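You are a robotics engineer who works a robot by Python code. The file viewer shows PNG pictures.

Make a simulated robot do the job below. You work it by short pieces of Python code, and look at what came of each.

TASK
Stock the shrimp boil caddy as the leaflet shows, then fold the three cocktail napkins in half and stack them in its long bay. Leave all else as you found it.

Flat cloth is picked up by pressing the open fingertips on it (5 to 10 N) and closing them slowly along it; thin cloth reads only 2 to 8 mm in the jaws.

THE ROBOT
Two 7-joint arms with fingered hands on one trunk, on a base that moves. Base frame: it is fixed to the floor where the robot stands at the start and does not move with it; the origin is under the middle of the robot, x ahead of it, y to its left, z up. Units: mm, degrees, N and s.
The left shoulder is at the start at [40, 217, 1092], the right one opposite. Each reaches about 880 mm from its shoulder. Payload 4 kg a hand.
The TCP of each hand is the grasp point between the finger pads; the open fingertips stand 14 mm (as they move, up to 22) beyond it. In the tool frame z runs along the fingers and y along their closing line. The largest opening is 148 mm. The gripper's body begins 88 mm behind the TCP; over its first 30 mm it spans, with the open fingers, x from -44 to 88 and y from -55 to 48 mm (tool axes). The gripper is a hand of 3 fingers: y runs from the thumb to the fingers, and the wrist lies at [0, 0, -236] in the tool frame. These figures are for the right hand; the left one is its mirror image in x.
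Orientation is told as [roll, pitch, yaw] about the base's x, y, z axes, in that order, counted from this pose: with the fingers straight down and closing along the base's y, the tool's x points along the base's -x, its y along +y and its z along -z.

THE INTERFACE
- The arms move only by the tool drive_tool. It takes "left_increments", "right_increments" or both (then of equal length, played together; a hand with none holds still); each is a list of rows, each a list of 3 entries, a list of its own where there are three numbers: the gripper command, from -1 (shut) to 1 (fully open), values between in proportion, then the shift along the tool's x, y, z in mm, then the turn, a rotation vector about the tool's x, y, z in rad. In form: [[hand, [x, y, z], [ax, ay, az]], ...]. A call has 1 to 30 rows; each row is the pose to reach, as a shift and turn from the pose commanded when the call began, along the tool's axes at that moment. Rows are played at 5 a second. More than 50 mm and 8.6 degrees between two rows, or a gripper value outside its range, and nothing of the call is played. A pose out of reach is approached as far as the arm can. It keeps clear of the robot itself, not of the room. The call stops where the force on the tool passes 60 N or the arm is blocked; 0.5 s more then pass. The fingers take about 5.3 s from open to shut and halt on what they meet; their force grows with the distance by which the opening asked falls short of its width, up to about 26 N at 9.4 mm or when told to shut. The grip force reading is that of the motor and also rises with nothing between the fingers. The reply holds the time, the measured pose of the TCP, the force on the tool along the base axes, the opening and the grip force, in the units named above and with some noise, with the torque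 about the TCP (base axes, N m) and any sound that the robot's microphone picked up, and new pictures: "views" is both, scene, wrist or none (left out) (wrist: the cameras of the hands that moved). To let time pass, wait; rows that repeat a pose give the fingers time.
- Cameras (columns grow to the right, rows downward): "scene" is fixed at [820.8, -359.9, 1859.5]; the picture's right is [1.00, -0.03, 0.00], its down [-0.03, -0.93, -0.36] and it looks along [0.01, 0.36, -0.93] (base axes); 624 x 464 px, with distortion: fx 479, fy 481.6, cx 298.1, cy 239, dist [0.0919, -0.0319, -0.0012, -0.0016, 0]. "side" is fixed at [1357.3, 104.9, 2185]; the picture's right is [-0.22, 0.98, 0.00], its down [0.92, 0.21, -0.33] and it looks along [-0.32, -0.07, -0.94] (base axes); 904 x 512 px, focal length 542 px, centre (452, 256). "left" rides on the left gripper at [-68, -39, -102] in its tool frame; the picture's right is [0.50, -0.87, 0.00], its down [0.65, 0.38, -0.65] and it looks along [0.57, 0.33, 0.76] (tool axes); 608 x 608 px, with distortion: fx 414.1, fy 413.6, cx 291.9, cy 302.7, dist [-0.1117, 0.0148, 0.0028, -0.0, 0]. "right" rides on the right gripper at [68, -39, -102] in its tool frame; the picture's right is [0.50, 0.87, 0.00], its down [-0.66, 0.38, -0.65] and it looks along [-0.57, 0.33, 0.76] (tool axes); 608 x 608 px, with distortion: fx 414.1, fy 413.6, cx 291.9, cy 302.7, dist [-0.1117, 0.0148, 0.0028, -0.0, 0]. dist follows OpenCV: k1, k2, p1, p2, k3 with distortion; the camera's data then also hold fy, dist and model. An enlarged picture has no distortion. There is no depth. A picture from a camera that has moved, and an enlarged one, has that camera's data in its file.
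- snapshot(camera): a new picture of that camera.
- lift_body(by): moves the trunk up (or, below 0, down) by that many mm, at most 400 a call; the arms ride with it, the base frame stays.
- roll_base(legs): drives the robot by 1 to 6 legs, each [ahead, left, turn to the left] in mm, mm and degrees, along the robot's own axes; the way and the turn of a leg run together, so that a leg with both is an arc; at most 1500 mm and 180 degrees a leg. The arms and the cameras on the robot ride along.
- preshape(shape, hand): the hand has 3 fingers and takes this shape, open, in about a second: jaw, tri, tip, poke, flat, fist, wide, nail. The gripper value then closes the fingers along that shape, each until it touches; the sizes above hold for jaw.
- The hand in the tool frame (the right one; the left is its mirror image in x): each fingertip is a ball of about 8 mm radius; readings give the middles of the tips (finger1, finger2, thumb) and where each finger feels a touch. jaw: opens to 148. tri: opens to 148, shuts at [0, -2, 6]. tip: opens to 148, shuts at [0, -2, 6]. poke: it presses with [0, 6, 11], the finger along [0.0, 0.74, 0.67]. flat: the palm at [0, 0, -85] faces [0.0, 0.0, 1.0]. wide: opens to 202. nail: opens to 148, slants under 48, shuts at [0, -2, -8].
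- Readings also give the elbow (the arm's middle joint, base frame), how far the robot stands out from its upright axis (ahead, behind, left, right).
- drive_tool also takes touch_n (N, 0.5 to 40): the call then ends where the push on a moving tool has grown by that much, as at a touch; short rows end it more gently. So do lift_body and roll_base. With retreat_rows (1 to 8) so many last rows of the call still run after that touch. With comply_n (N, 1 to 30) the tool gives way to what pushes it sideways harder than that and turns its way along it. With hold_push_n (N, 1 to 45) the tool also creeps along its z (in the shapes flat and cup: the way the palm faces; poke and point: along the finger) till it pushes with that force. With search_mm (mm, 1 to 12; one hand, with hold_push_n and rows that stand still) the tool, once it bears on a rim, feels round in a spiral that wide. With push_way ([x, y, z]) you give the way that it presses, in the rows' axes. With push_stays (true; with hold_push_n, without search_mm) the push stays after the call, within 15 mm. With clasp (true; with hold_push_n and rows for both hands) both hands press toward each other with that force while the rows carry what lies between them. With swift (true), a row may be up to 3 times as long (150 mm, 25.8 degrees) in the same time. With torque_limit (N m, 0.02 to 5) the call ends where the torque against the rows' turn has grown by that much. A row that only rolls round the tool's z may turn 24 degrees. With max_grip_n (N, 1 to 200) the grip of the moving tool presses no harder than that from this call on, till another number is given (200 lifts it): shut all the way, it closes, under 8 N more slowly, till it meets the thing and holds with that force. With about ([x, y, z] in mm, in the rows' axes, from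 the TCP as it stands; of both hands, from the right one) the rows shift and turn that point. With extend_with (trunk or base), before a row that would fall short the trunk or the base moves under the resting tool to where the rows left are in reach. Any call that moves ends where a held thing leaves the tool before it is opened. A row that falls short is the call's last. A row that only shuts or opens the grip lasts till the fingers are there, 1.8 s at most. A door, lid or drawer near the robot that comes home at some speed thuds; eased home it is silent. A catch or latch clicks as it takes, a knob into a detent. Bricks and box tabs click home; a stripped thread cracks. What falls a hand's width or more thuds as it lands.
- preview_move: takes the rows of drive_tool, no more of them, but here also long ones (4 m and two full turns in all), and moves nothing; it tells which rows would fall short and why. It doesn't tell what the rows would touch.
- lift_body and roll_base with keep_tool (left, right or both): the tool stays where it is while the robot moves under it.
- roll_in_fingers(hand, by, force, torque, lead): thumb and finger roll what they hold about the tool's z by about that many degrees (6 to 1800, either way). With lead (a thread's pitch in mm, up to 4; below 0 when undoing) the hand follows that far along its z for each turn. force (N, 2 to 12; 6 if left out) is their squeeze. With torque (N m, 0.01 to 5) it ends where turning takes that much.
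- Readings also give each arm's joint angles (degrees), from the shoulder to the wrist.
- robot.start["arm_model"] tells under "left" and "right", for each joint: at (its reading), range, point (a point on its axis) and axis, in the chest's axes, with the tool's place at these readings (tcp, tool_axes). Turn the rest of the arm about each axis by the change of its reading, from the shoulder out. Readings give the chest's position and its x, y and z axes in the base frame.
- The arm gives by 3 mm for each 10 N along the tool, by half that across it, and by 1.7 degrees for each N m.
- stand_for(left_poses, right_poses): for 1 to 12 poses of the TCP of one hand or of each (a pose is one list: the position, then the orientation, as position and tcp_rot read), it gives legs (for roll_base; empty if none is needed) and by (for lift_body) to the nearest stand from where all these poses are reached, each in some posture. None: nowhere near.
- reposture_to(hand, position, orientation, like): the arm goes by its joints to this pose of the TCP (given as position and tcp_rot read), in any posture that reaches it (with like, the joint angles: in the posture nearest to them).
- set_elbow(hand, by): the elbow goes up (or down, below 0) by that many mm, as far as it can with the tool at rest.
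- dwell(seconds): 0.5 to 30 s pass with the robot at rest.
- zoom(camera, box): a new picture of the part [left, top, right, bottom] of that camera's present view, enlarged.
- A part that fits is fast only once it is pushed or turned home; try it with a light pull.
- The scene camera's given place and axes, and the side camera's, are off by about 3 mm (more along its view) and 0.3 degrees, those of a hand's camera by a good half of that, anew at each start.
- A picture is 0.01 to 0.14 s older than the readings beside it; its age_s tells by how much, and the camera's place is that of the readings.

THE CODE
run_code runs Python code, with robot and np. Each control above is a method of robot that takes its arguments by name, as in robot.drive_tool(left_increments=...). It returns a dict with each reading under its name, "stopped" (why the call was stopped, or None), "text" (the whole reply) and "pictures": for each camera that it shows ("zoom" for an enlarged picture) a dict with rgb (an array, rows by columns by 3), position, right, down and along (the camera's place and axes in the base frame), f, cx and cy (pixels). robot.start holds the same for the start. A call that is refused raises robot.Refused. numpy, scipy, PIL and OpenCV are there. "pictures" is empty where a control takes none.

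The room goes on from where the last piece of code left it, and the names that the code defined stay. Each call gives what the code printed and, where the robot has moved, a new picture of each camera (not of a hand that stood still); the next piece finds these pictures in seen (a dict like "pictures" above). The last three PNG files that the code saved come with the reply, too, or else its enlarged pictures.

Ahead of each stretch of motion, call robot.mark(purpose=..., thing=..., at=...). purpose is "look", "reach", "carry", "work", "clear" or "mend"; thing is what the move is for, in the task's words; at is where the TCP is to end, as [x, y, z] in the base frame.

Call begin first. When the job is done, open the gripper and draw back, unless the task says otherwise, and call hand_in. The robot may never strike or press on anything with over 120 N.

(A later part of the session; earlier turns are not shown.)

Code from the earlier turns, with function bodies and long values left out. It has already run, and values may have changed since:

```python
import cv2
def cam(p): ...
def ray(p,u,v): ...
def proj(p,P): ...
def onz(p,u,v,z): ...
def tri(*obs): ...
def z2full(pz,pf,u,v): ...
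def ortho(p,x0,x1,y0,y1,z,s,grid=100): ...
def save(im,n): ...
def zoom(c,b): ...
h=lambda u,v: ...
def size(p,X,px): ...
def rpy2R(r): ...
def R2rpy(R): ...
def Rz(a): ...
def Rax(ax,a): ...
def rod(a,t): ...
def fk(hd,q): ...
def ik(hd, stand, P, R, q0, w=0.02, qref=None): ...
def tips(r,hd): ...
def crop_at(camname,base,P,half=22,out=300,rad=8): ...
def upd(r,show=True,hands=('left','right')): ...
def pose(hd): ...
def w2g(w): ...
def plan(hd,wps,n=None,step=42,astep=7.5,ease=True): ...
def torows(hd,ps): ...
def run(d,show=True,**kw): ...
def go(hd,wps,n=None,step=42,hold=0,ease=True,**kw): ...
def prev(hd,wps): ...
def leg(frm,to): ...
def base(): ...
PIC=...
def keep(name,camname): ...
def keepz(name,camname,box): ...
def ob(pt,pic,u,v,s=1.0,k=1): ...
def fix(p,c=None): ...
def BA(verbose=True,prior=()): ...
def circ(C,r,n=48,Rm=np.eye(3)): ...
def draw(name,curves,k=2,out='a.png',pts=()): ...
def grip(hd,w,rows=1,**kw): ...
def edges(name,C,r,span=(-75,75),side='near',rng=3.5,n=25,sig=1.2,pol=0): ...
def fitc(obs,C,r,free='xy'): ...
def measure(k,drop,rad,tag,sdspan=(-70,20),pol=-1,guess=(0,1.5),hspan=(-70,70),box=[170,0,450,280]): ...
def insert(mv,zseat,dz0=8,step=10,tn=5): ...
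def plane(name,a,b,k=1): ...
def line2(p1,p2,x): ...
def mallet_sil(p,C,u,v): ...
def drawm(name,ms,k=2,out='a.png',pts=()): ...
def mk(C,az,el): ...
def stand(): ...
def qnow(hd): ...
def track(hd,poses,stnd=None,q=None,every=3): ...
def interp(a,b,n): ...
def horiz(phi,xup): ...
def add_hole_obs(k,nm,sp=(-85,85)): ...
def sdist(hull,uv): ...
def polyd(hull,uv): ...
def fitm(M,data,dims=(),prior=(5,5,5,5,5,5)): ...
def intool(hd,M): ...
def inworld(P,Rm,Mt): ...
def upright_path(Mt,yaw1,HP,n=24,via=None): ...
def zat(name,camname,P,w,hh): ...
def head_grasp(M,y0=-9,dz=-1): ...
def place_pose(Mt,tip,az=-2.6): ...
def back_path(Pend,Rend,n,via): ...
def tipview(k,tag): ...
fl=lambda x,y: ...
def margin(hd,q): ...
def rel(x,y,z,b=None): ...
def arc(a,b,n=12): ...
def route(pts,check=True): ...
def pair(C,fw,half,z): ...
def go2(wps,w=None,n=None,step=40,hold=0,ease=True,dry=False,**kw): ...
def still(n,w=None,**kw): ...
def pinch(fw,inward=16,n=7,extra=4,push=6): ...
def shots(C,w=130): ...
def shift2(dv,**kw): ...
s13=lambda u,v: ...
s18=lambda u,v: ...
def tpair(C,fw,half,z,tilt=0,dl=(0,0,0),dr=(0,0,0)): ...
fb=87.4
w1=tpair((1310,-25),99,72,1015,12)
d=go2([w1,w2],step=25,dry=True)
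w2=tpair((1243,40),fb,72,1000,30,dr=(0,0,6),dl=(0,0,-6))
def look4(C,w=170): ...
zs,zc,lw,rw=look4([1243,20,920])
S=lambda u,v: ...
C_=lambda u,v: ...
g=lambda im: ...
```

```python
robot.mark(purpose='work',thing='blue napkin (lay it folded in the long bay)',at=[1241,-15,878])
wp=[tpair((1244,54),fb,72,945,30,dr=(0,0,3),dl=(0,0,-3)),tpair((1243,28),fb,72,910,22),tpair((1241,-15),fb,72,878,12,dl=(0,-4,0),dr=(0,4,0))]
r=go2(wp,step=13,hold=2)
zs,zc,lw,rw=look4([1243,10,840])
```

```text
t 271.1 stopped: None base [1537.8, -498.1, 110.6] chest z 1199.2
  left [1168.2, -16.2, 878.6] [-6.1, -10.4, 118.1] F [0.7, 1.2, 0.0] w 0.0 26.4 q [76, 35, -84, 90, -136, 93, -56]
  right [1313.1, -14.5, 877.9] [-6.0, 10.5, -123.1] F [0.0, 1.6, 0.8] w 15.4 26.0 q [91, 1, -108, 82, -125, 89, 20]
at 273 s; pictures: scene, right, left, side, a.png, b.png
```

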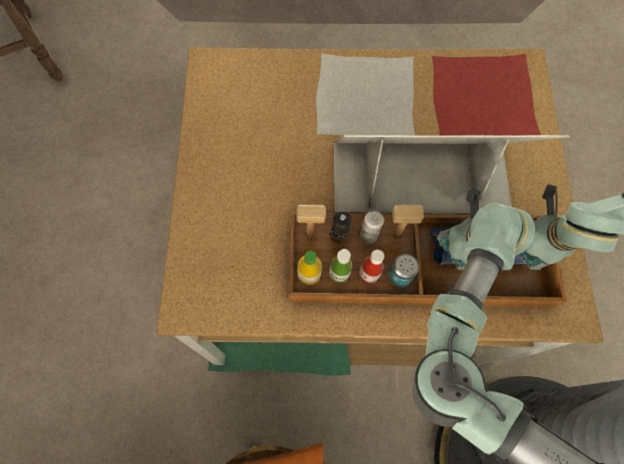

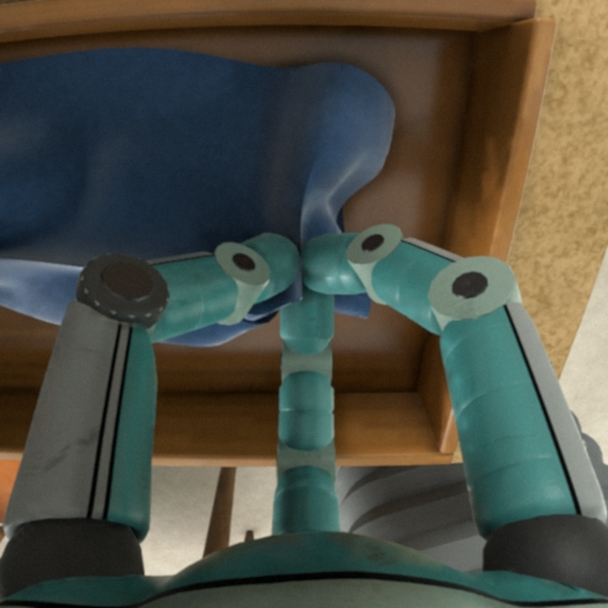

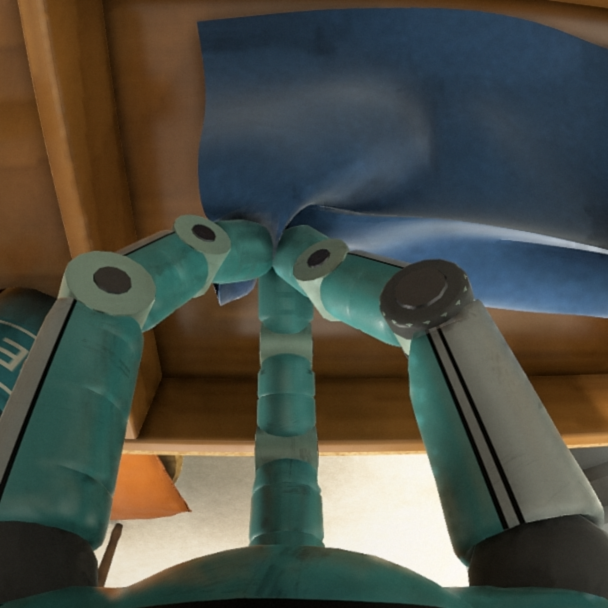

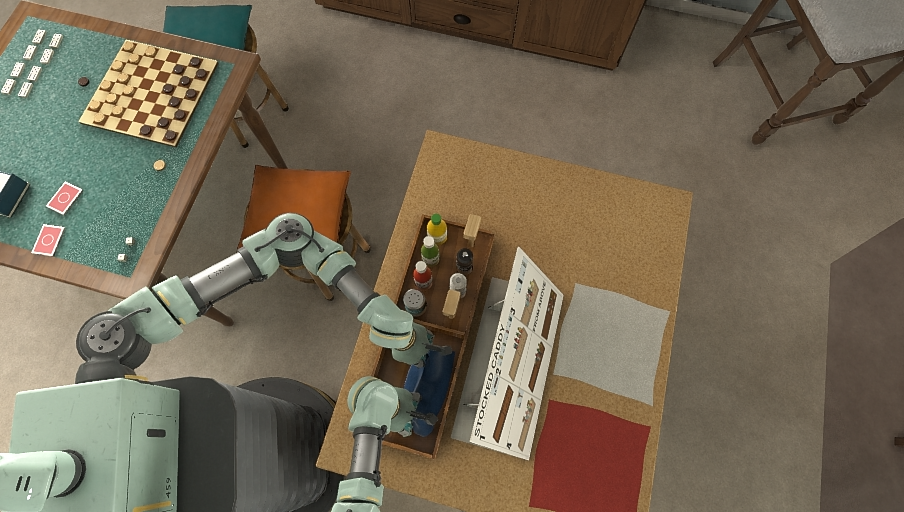

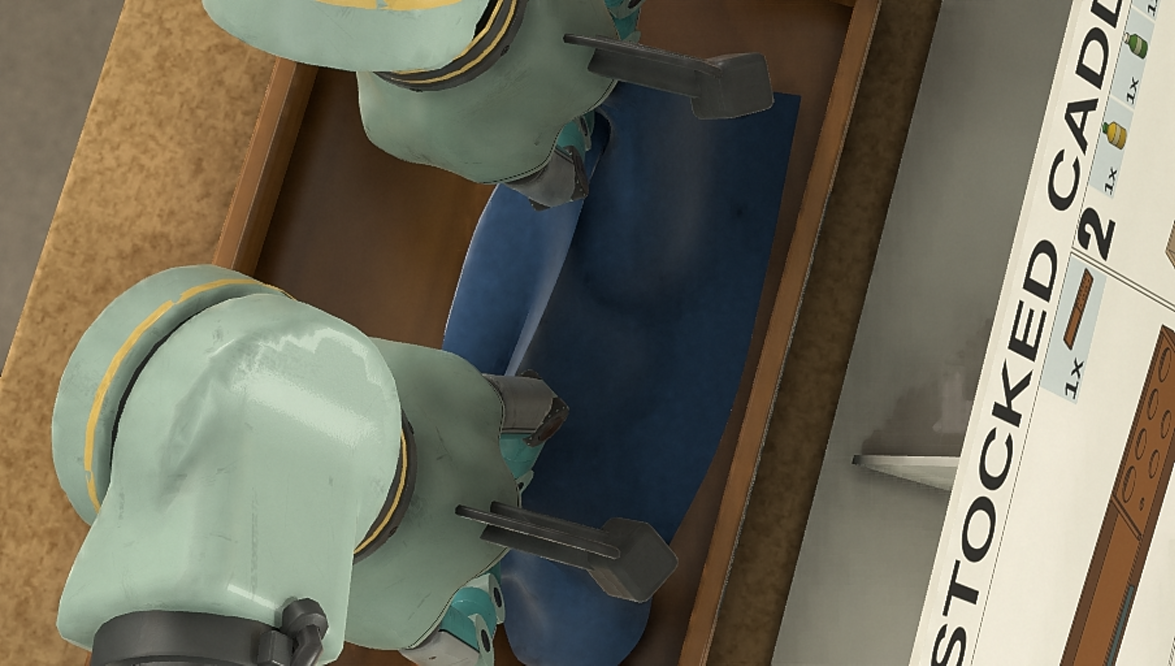

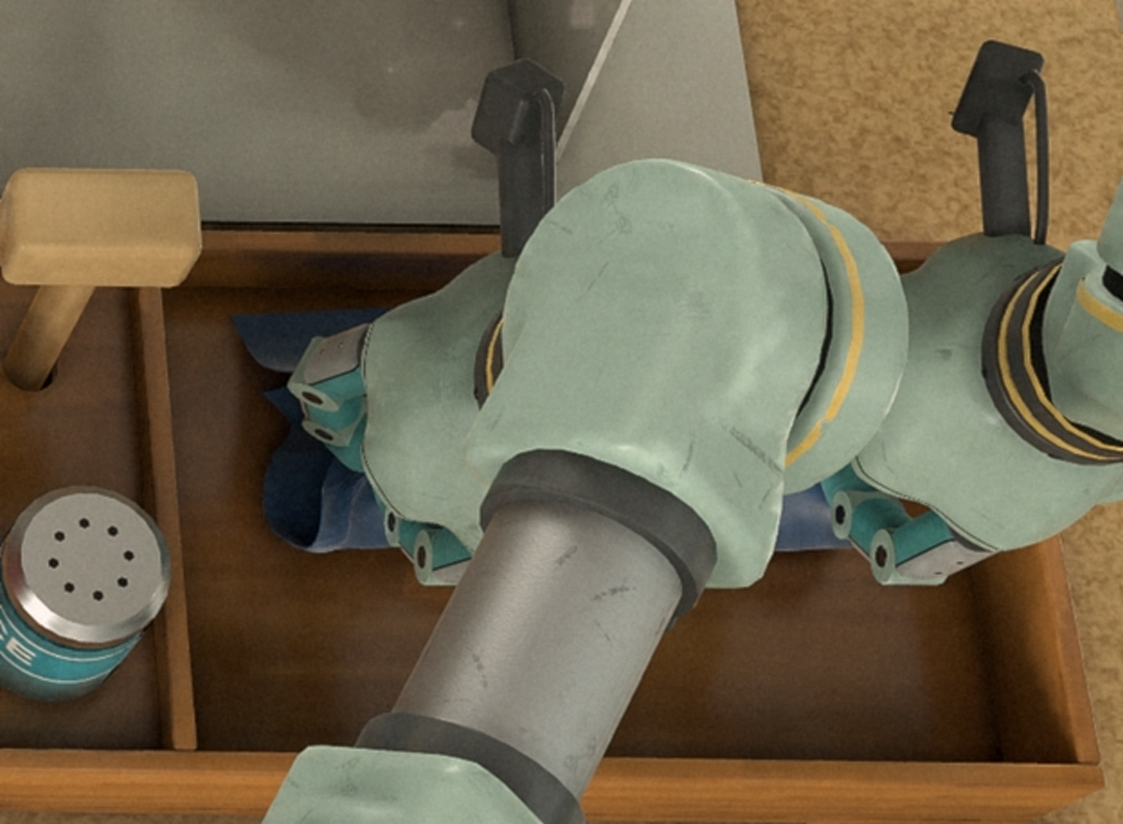

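```python
S=lambda u,v:(zs,u/1.3,v/1.3); C_=lambda u,v:(zc,u/1.8,v/1.8)
print('top-left corner',tri(C_(232,317),S(801,96),(lw,197,22)))
print('bottom-left corner',onz(*C_(263,393),811),onz(*C_(263,393),820))
for uv in [(780,200),(755,330),(725,430),(680,525),(648,600),(630,655)]: print('top edge',uv,onz(*S(*uv),813).round(),onz(*S(*uv),835).round())
print('right bulge',tri(S(640,635),(rw,345,66)))
print('fold',onz(*C_(310,552),830).round(),onz(*S(465,260),865).round())
save(cv2.resize(g(PIC['zc']['rgb'])[120:360,80:320],None,fx=4,fy=4,interpolation=cv2.INTER_CUBIC),'c.png')
```

```text
top-left corner (array([1138.2,   62. ,  812.7]), [0.4, 1.6, 1.7])
bottom-left corner [1146.4   33.1  811. ] [1143.6   29.7  820. ]
top edge (780, 200) [1178.   64.  813.] [1181.   64.  835.]
top edge (755, 330) [1225.   65.  813.] [1227.   66.  835.]
top edge (725, 430) [1261.   62.  813.] [1262.   63.  835.]
top edge (680, 525) [1296.   54.  813.] [1297.   55.  835.]
top edge (648, 600) [1323.   49.  813.] [1323.   50.  835.]
top edge (630, 655) [1342.   47.  813.] [1342.   48.  835.]
right bulge (array([1335.1,   48.7,  820.3]), [0.4, 0.4])
fold [1149.  -33.  830.] [1228.  -37.  865.]
at 273 s; pictures: c.png
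```

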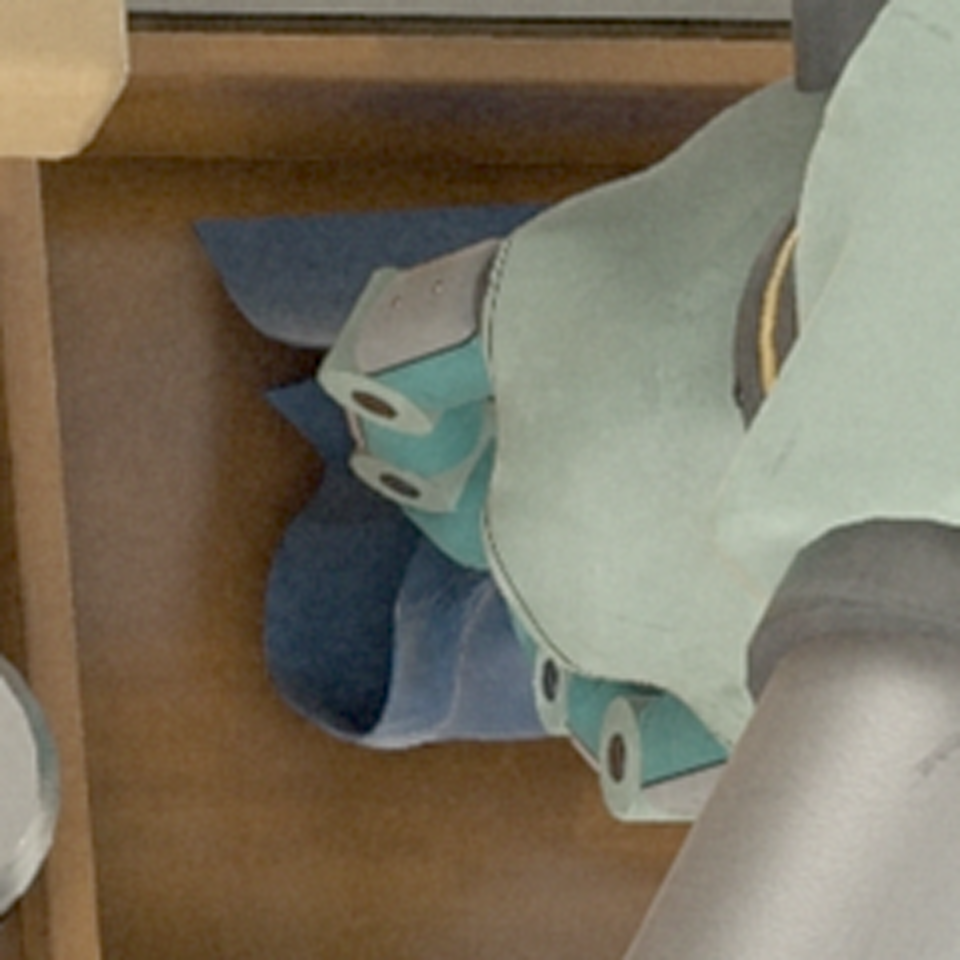

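```python
def hp(L,R_,tilt=0,f=None):
    p=tpair((0,0),fb if f is None else f,72,0,tilt); return {'left':(np.array(L,float),p['left'][1]),'right':(np.array(R_,float),p['right'][1])}
robot.mark(purpose='work',thing='blue napkin (lay it folded in the long bay)',at=[1224,-54,848])
r=go2([hp((1152,-32,880),(1298,-26,880),9),hp((1151,-60,849),(1298,-47,849),3)],step=10,hold=2)
zs,zc,lw,rw=look4([1243,-10,830])
```

```text
t 275.1 stopped: None base [1537.8, -498.1, 110.6] chest z 1199.2
  left [1151.6, -59.6, 848.8] [-1.5, -2.4, 117.2] F [0.9, 0.1, 0.1] w 0.0 25.6 q [76, 37, -88, 89, -132, 97, -60]
  right [1297.8, -46.4, 849.2] [-1.6, 2.7, -122.5] F [0.4, 1.0, 0.9] w 15.4 26.5 q [86, -1, -106, 76, -120, 88, 16]
at 277 s; pictures: scene, right, left, side, a.png, b.png
```

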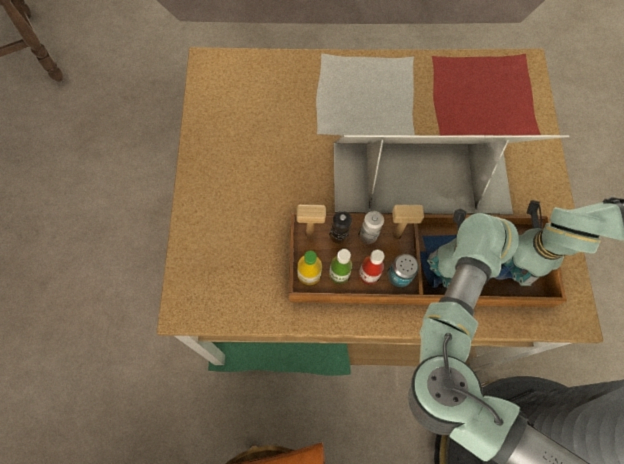

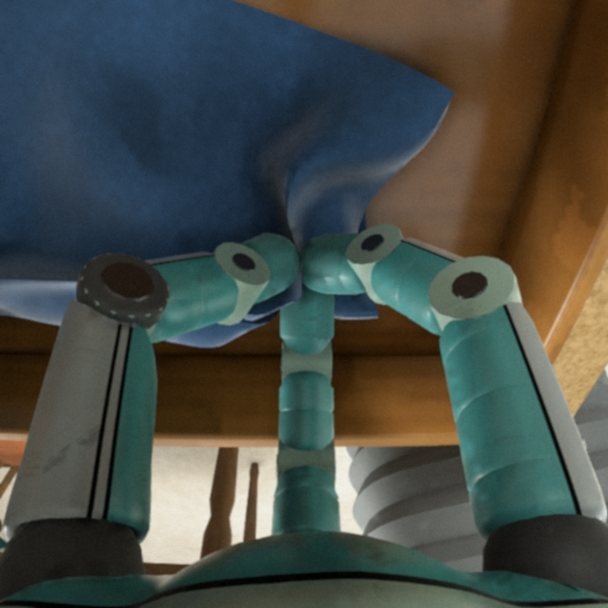

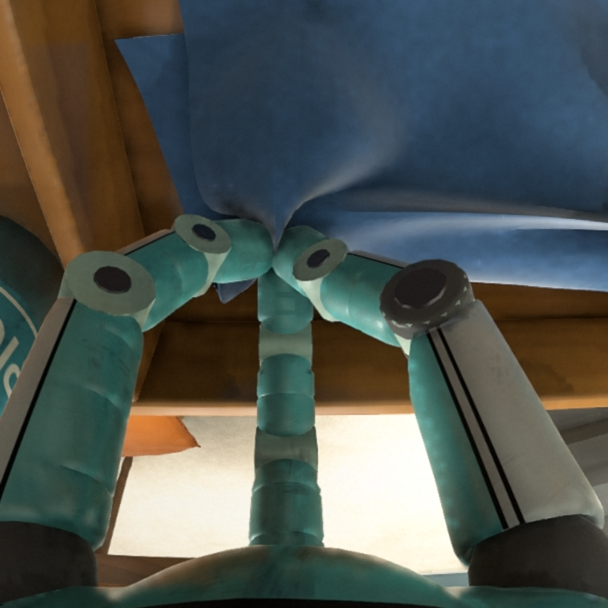

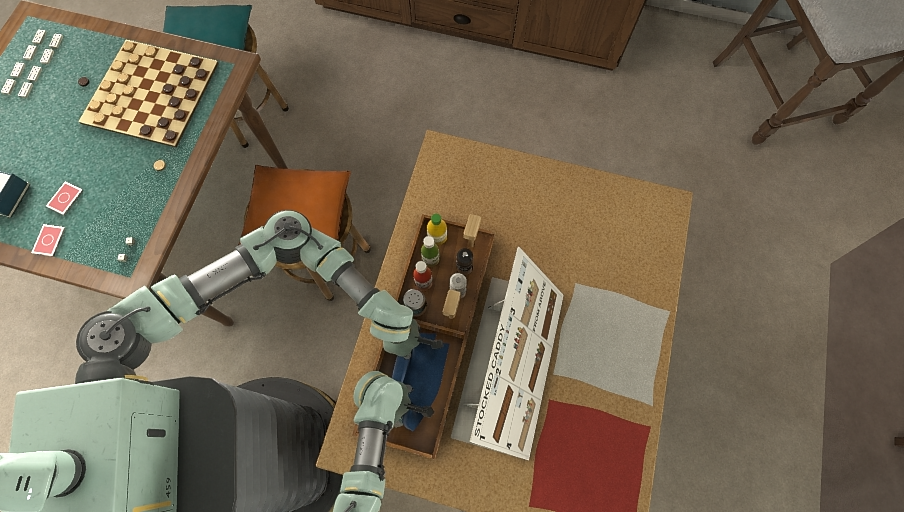

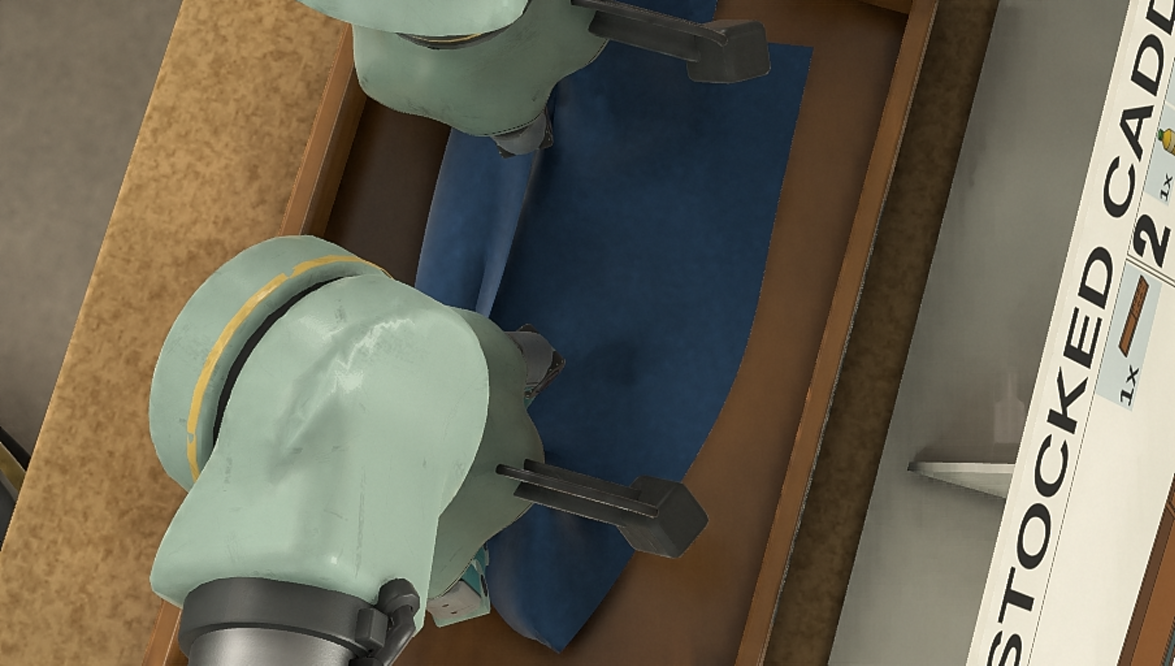

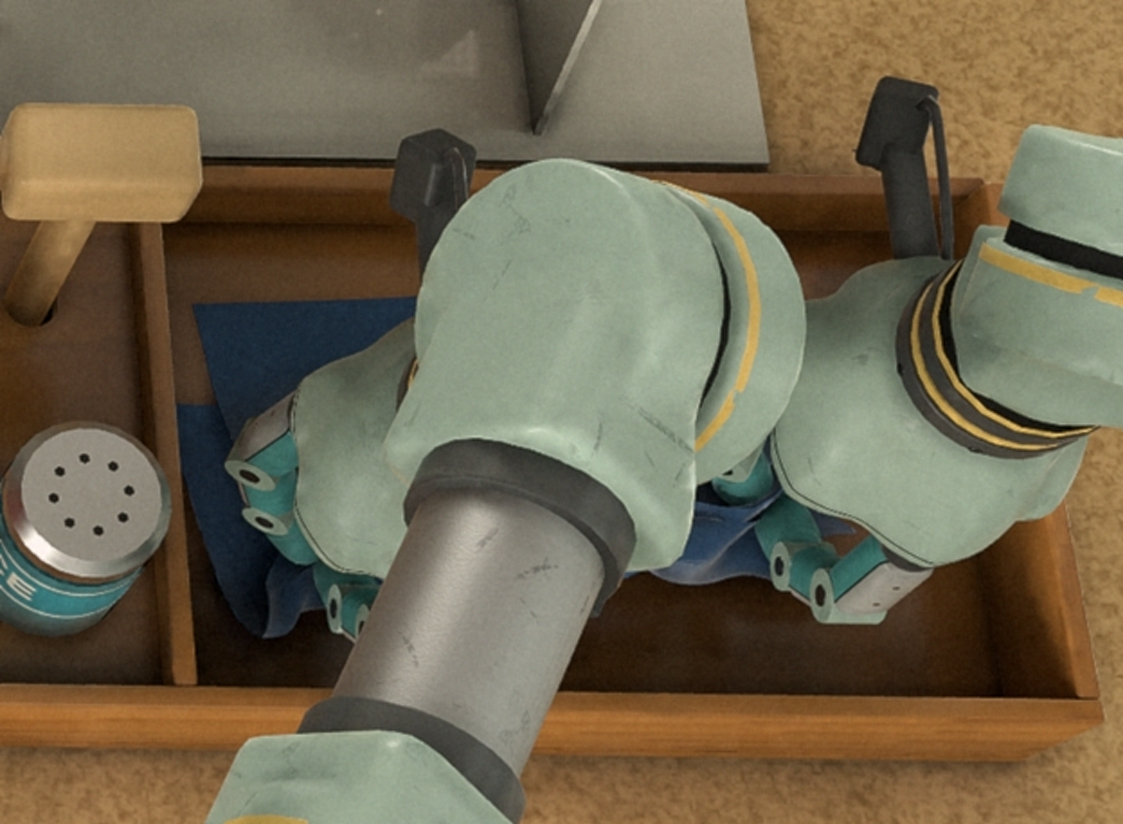

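```python
S=lambda u,v:(zs,u/1.3,v/1.3); C_=lambda u,v:(zc,u/1.8,v/1.8)
print('top-left',onz(*C_(192,304),812).round(),'bottom-left',onz(lw,115,40,811).round(),'top-right',tri(S(560,653),(rw,454,93)))
robot.mark(purpose='work',thing='blue napkin (even up its edges)',at=[1230,-18,858])
wp=[hp((1154,-38,862),(1301,-22,862),22),hp((1156,-26,858),(1303,-6,858),38)]
d=go2(wp,step=8,dry=True)
r=go2(wp,step=8,hold=2)
zs,zc,lw,rw=look4([1243,10,830],190)
```

```text
top-left [1122.   43.  812.] bottom-left [1101.    5.  811.] top-right (array([1348.5,    3.6,  822.4]), [0.8, 0.8])
every row is in reach
left fingertips at the last pose, as now bent (base frame): [[1145.0, -19.0, 856.0], [1155.0, -27.0, 848.0], [1159.0, -21.0, 854.0]]
right fingertips at the last pose, as now bent (base frame): [[1311.0, -2.0, 859.0], [1306.0, -11.0, 851.0], [1295.0, 0.0, 859.0]]
t 278.9 stopped: None base [1537.8, -498.1, 110.6] chest z 1200.1
  left [1156.1, -26.0, 858.4] [-21.3, -32.3, 123.5] F [0.6, 1.4, 0.4] w 0.0 26.0 q [58, 48, -74, 109, -156, 68, -37]
  right [1303.5, -6.1, 858.6] [-21.3, 31.9, -129.0] F [0.0, 0.6, 2.1] w 15.4 25.8 q [92, -9, -123, 87, -148, 94, 43]
at 280 s; pictures: scene, right, left, side, a.png, b.png
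```

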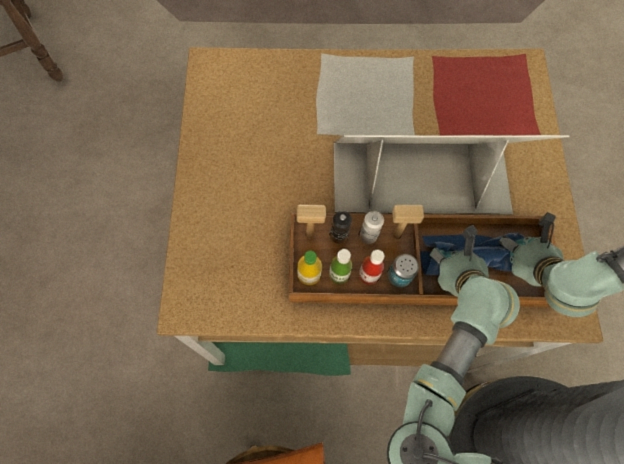

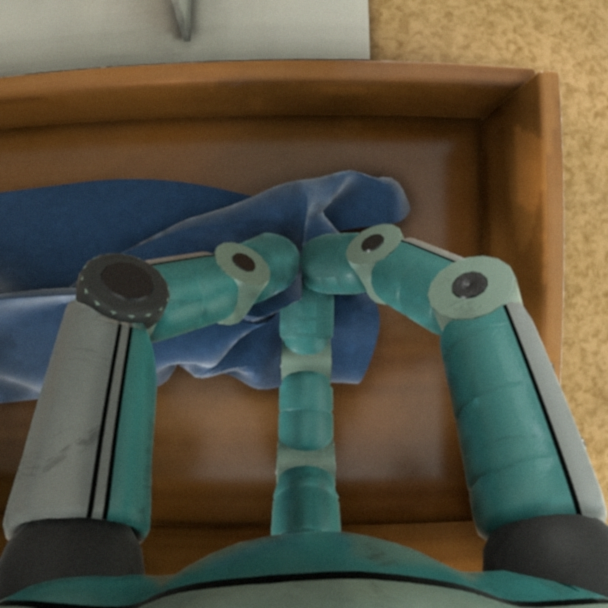

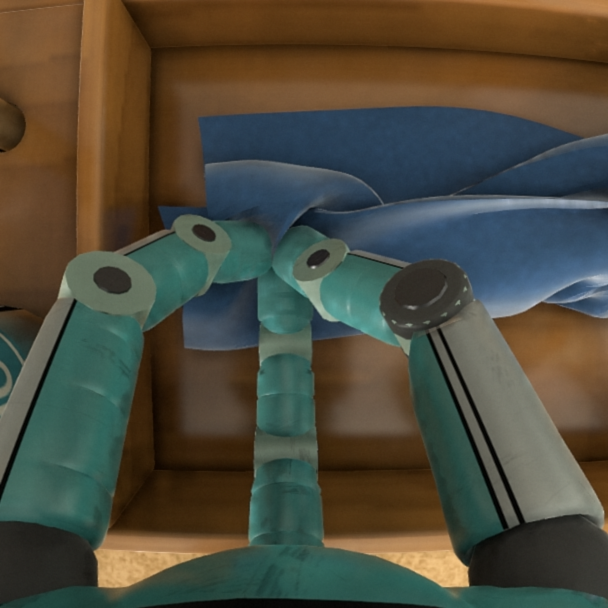

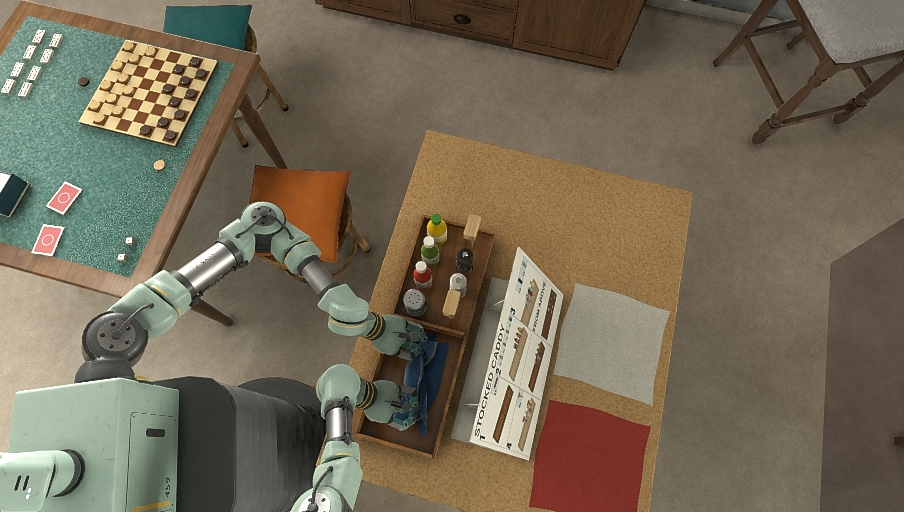

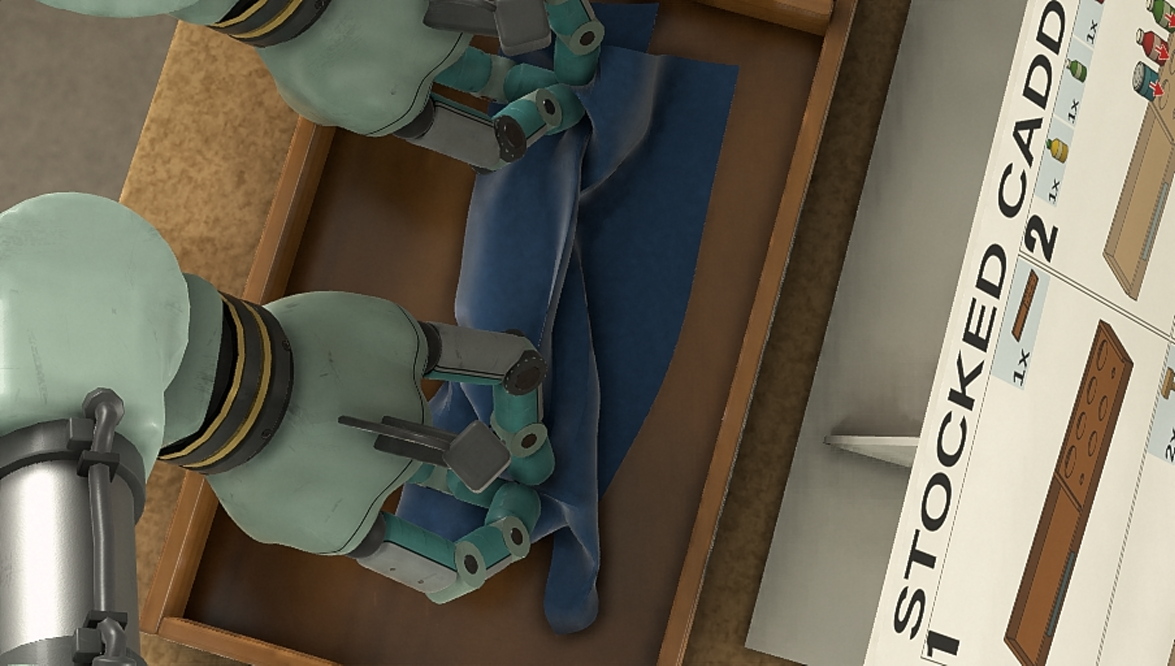

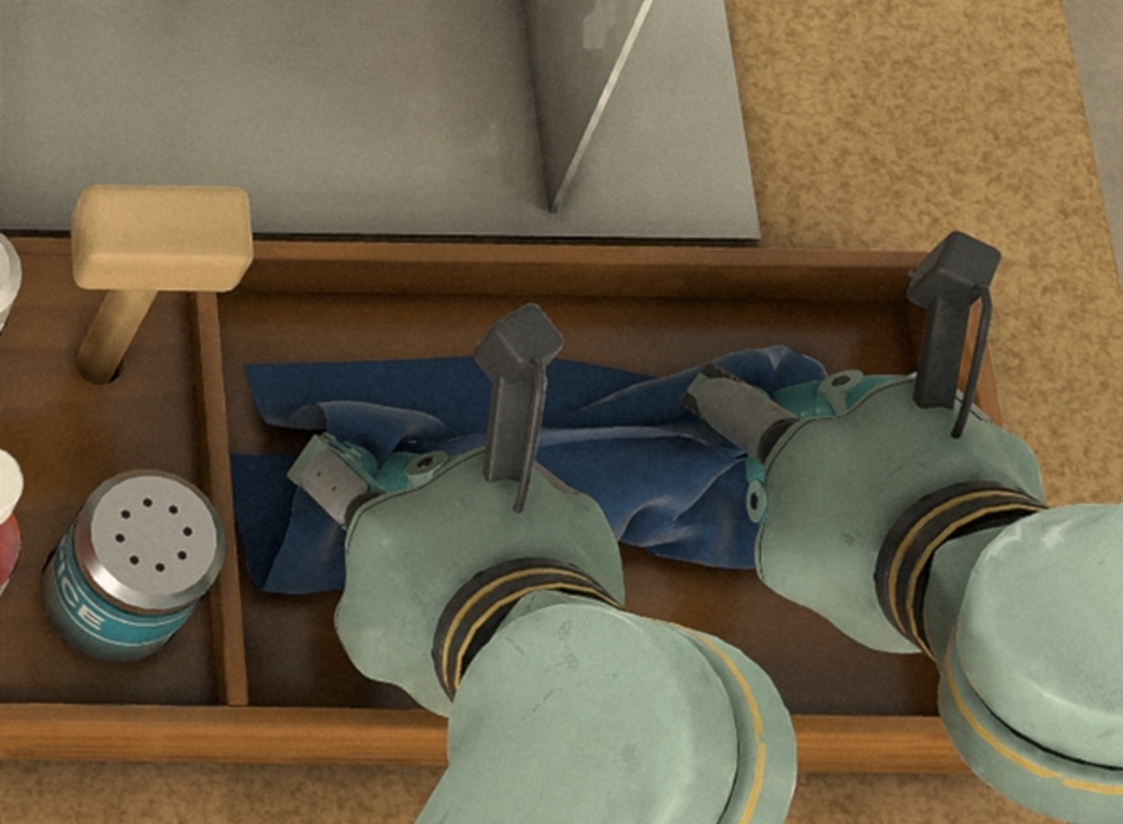

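```python
robot.mark(purpose='mend',thing='blue napkin (lay it again with even edges)',at=[1241,-18,862])
wp=[hp((1163,10,915),(1310,18,915),38),hp((1169,55,955),(1316,50,955),38),hp((1170,68,935),(1317,62,935),38)]
r=go2(wp,step=14,hold=1)
wp=[hp((1169,42,897),(1316,42,897),38),hp((1167,0,872),(1314,10,872),38),hp((1166,-28,862),(1313,-8,862),36)]
r=go2(wp,step=10,hold=2)
zs,zc,lw,rw=look4([1243,10,830],190)
```

```text
t 283.8 stopped: None base [1537.8, -498.1, 110.6] chest z 1200.0
  left [1169.7, 68.3, 935.4] [-21.2, -32.3, 123.5] F [1.5, 1.3, 0.4] w 0.0 26.6 q [71, 36, -74, 94, -147, 74, -46]
  right [1317.0, 62.1, 934.9] [-21.5, 32.2, -129.1] F [-0.5, 1.0, 2.2] w 15.4 26.5 q [100, -2, -119, 86, -141, 92, 32]
t 287.1 stopped: None base [1537.8, -498.1, 110.6] chest z 1200.1
  left [1166.6, -28.2, 861.6] [-20.1, -30.7, 123.0] F [0.4, 2.0, 0.7] w 0.0 26.3 q [59, 47, -75, 110, -156, 72, -37]
  right [1313.6, -8.2, 861.4] [-19.7, 30.7, -127.8] F [0.4, 1.6, 1.9] w 15.4 26.1 q [93, -7, -122, 90, -147, 94, 43]
at 289 s; pictures: scene, right, left, side, a.png, b.png
```

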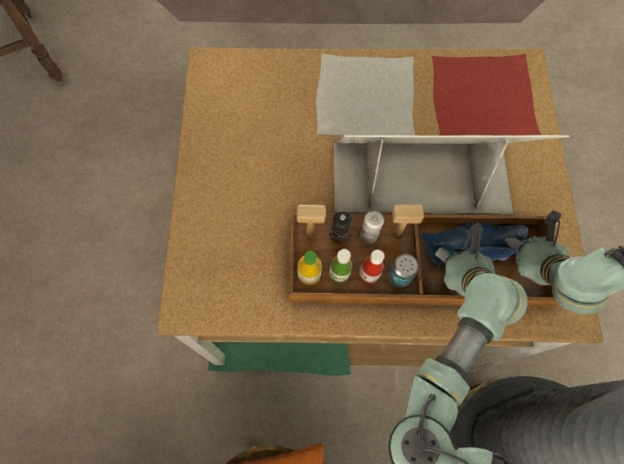

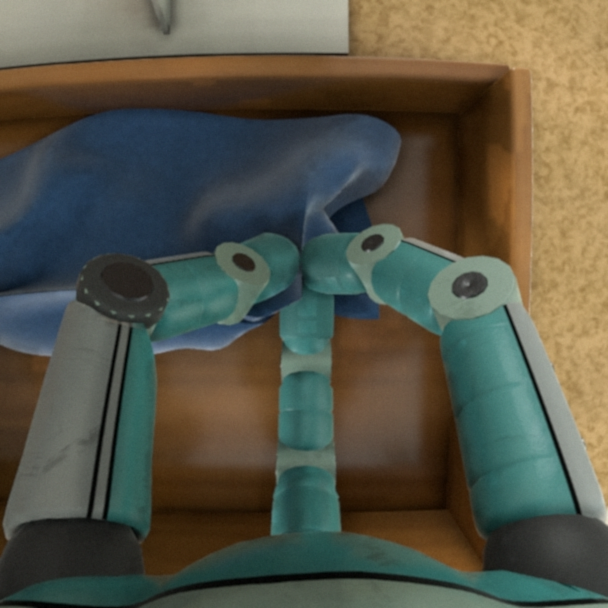

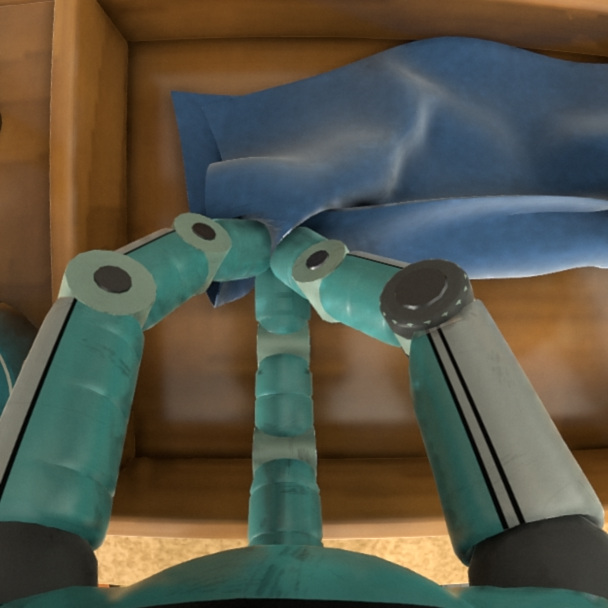

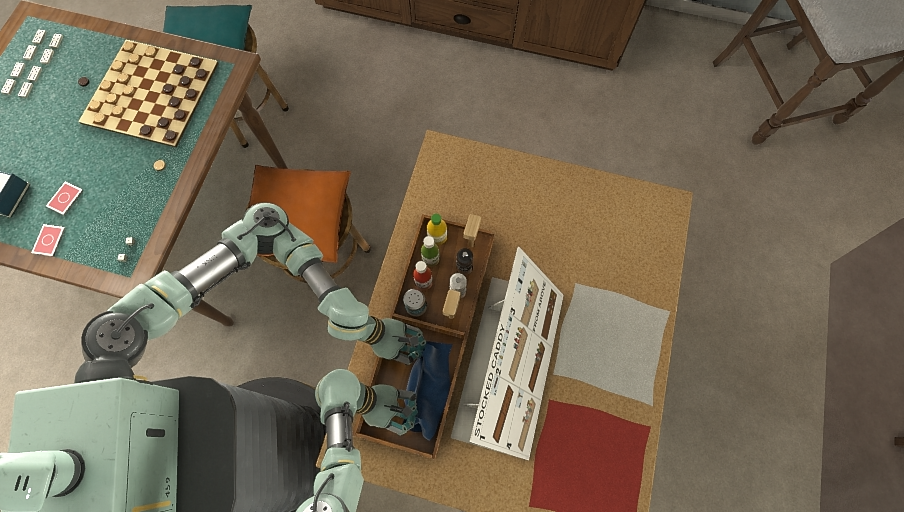

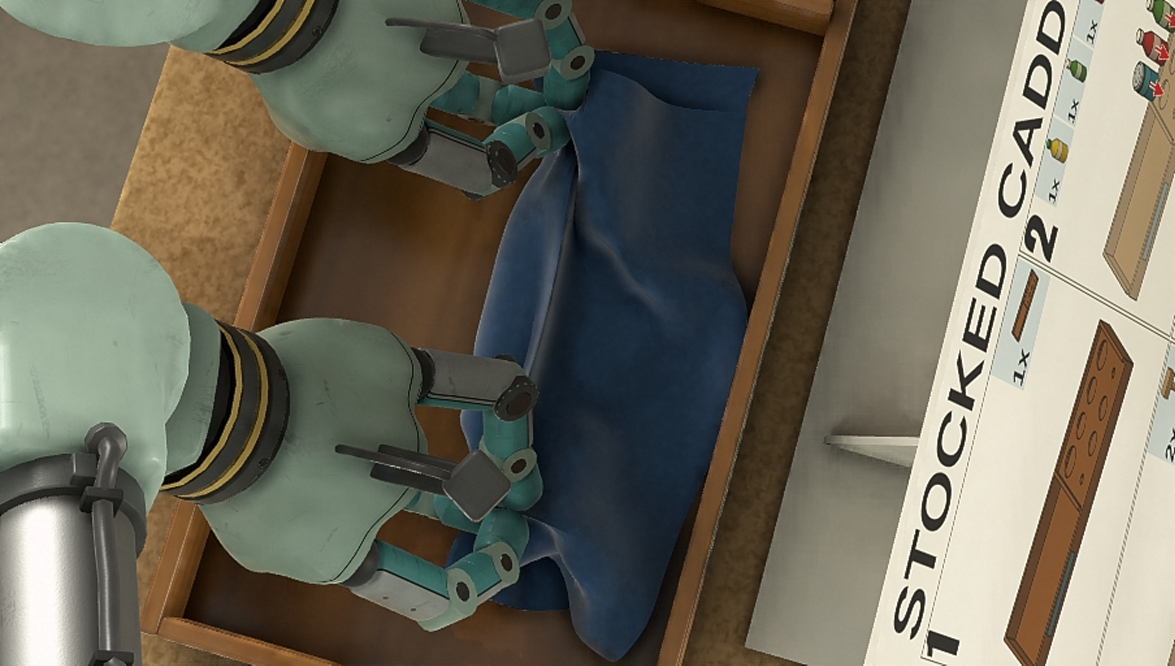

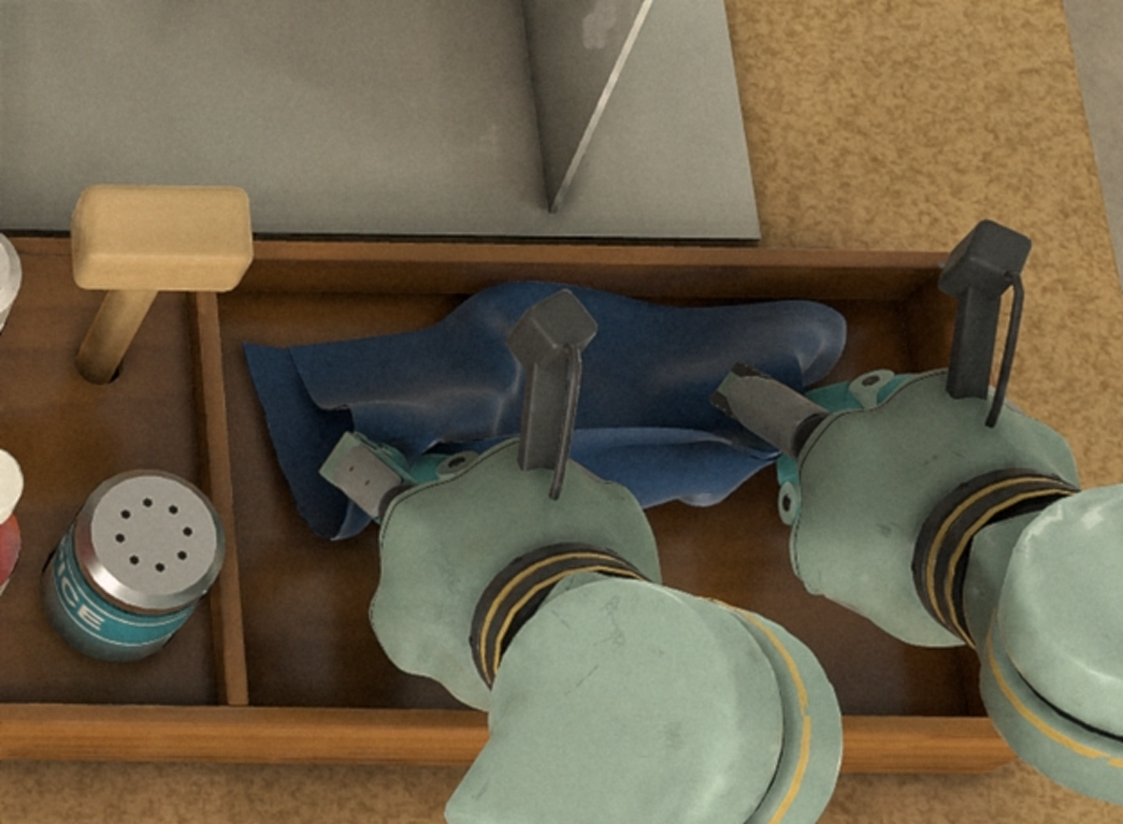

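```python
S=lambda u,v:(zs,u/1.3,v/1.3); C_=lambda u,v:(zc,u/1.8,v/1.8)
P,Rm=pose('right')
for nm,obs in [('thumb mid',(S(515,400),(rw,124,281))),('thumb dist',(S(517,465),(rw,243,262))),('f mid',(S(460,592),(rw,467,284),C_(871,381))),('f dist',(S(507,565),(rw,373,243)))]:
    X,e=tri(*obs); t=Rm.T@(X-P); print(nm,t.round(1),'radial',np.hypot(t[0],t[1]).round(1),e)
print('bottom-left',tri(S(759,69),C_(243,342),(lw,171,91)),'top-left',tri(S(745,113),C_(290,348),(lw,200,95)))
print('top-right',tri(S(612,660),(rw,395,170)), 'bottom right edge',onz(*S(560,610),811).round(),onz(rw,372,222,811).round())
```

```text
thumb mid [ 10.3 -45.7 -41.8] radial 46.8 [0.3, 0.3]
thumb dist [  9.6 -21.8 -17.1] radial 23.8 [0.5, 0.5]
f mid [ 32.6  16.7 -22.8] radial 36.6 [6.0, 10.3, 15.8]
f dist [24.1 10.9 -2.3] radial 26.4 [0.2, 0.2]
bottom-left (array([1121.4,   50.7,  814.9]), [1.6, 0.6, 2.1]) top-left (array([1138. ,   47.6,  816.9]), [4.6, 1.7, 5.8])
top-right (array([1361.8,   42.9,  791.9]), [2.9, 2.9]) bottom right edge [1346.   22.  811.] [1348.   14.  811.]
at 289 s; pictures: none, as the robot has not moved
```

```python
robot.mark(purpose='work',thing='blue napkin (lay it folded in the long bay)',at=[1240,-33,858])
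r=go2([hp((1166,-44,859),(1314,-23,857),26)],n=4)
robot.mark(purpose='clear',thing='blue napkin',at=[1240,-40,950])
d={}
for hd,w in (('left',34),('right',44)):
    P,Rm=pose(hd); d[hd]=[(P+[0,0,z],Rm,w2g(w)) for z in (0,0,0,1,3,8,18,35,55,75,90,96,96)]
r=run(d)
zs,zc,lw,rw=look4([1243,0,830],190)
```

```text
t 290.1 stopped: None base [1537.8, -498.1, 110.6] chest z 1200.1
  left [1166.0, -43.9, 859.2] [-13.7, -22.2, 120.2] F [0.7, 1.6, 0.3] w 0.0 26.3 q [65, 45, -78, 107, -148, 81, -43]
  right [1314.2, -22.6, 857.4] [-13.6, 22.4, -125.3] F [-0.5, 1.5, 1.4] w 15.4 26.4 q [92, -4, -117, 89, -139, 91, 37]
t 293.7 stopped: None base [1537.8, -498.1, 110.6] chest z 1199.6
  left [1166.2, -43.9, 955.0] [-13.7, -22.2, 120.2] F [0.3, 1.6, 0.1] w 35.2 0.1 q [76, 46, -76, 111, -142, 92, -46]
  right [1314.5, -23.2, 952.7] [-13.6, 22.3, -125.3] F [0.0, 0.9, 1.2] w 45.3 0.0 q [102, -2, -111, 94, -133, 97, 31]
at 294 s; pictures: scene, right, left, side, a.png, b.png
```

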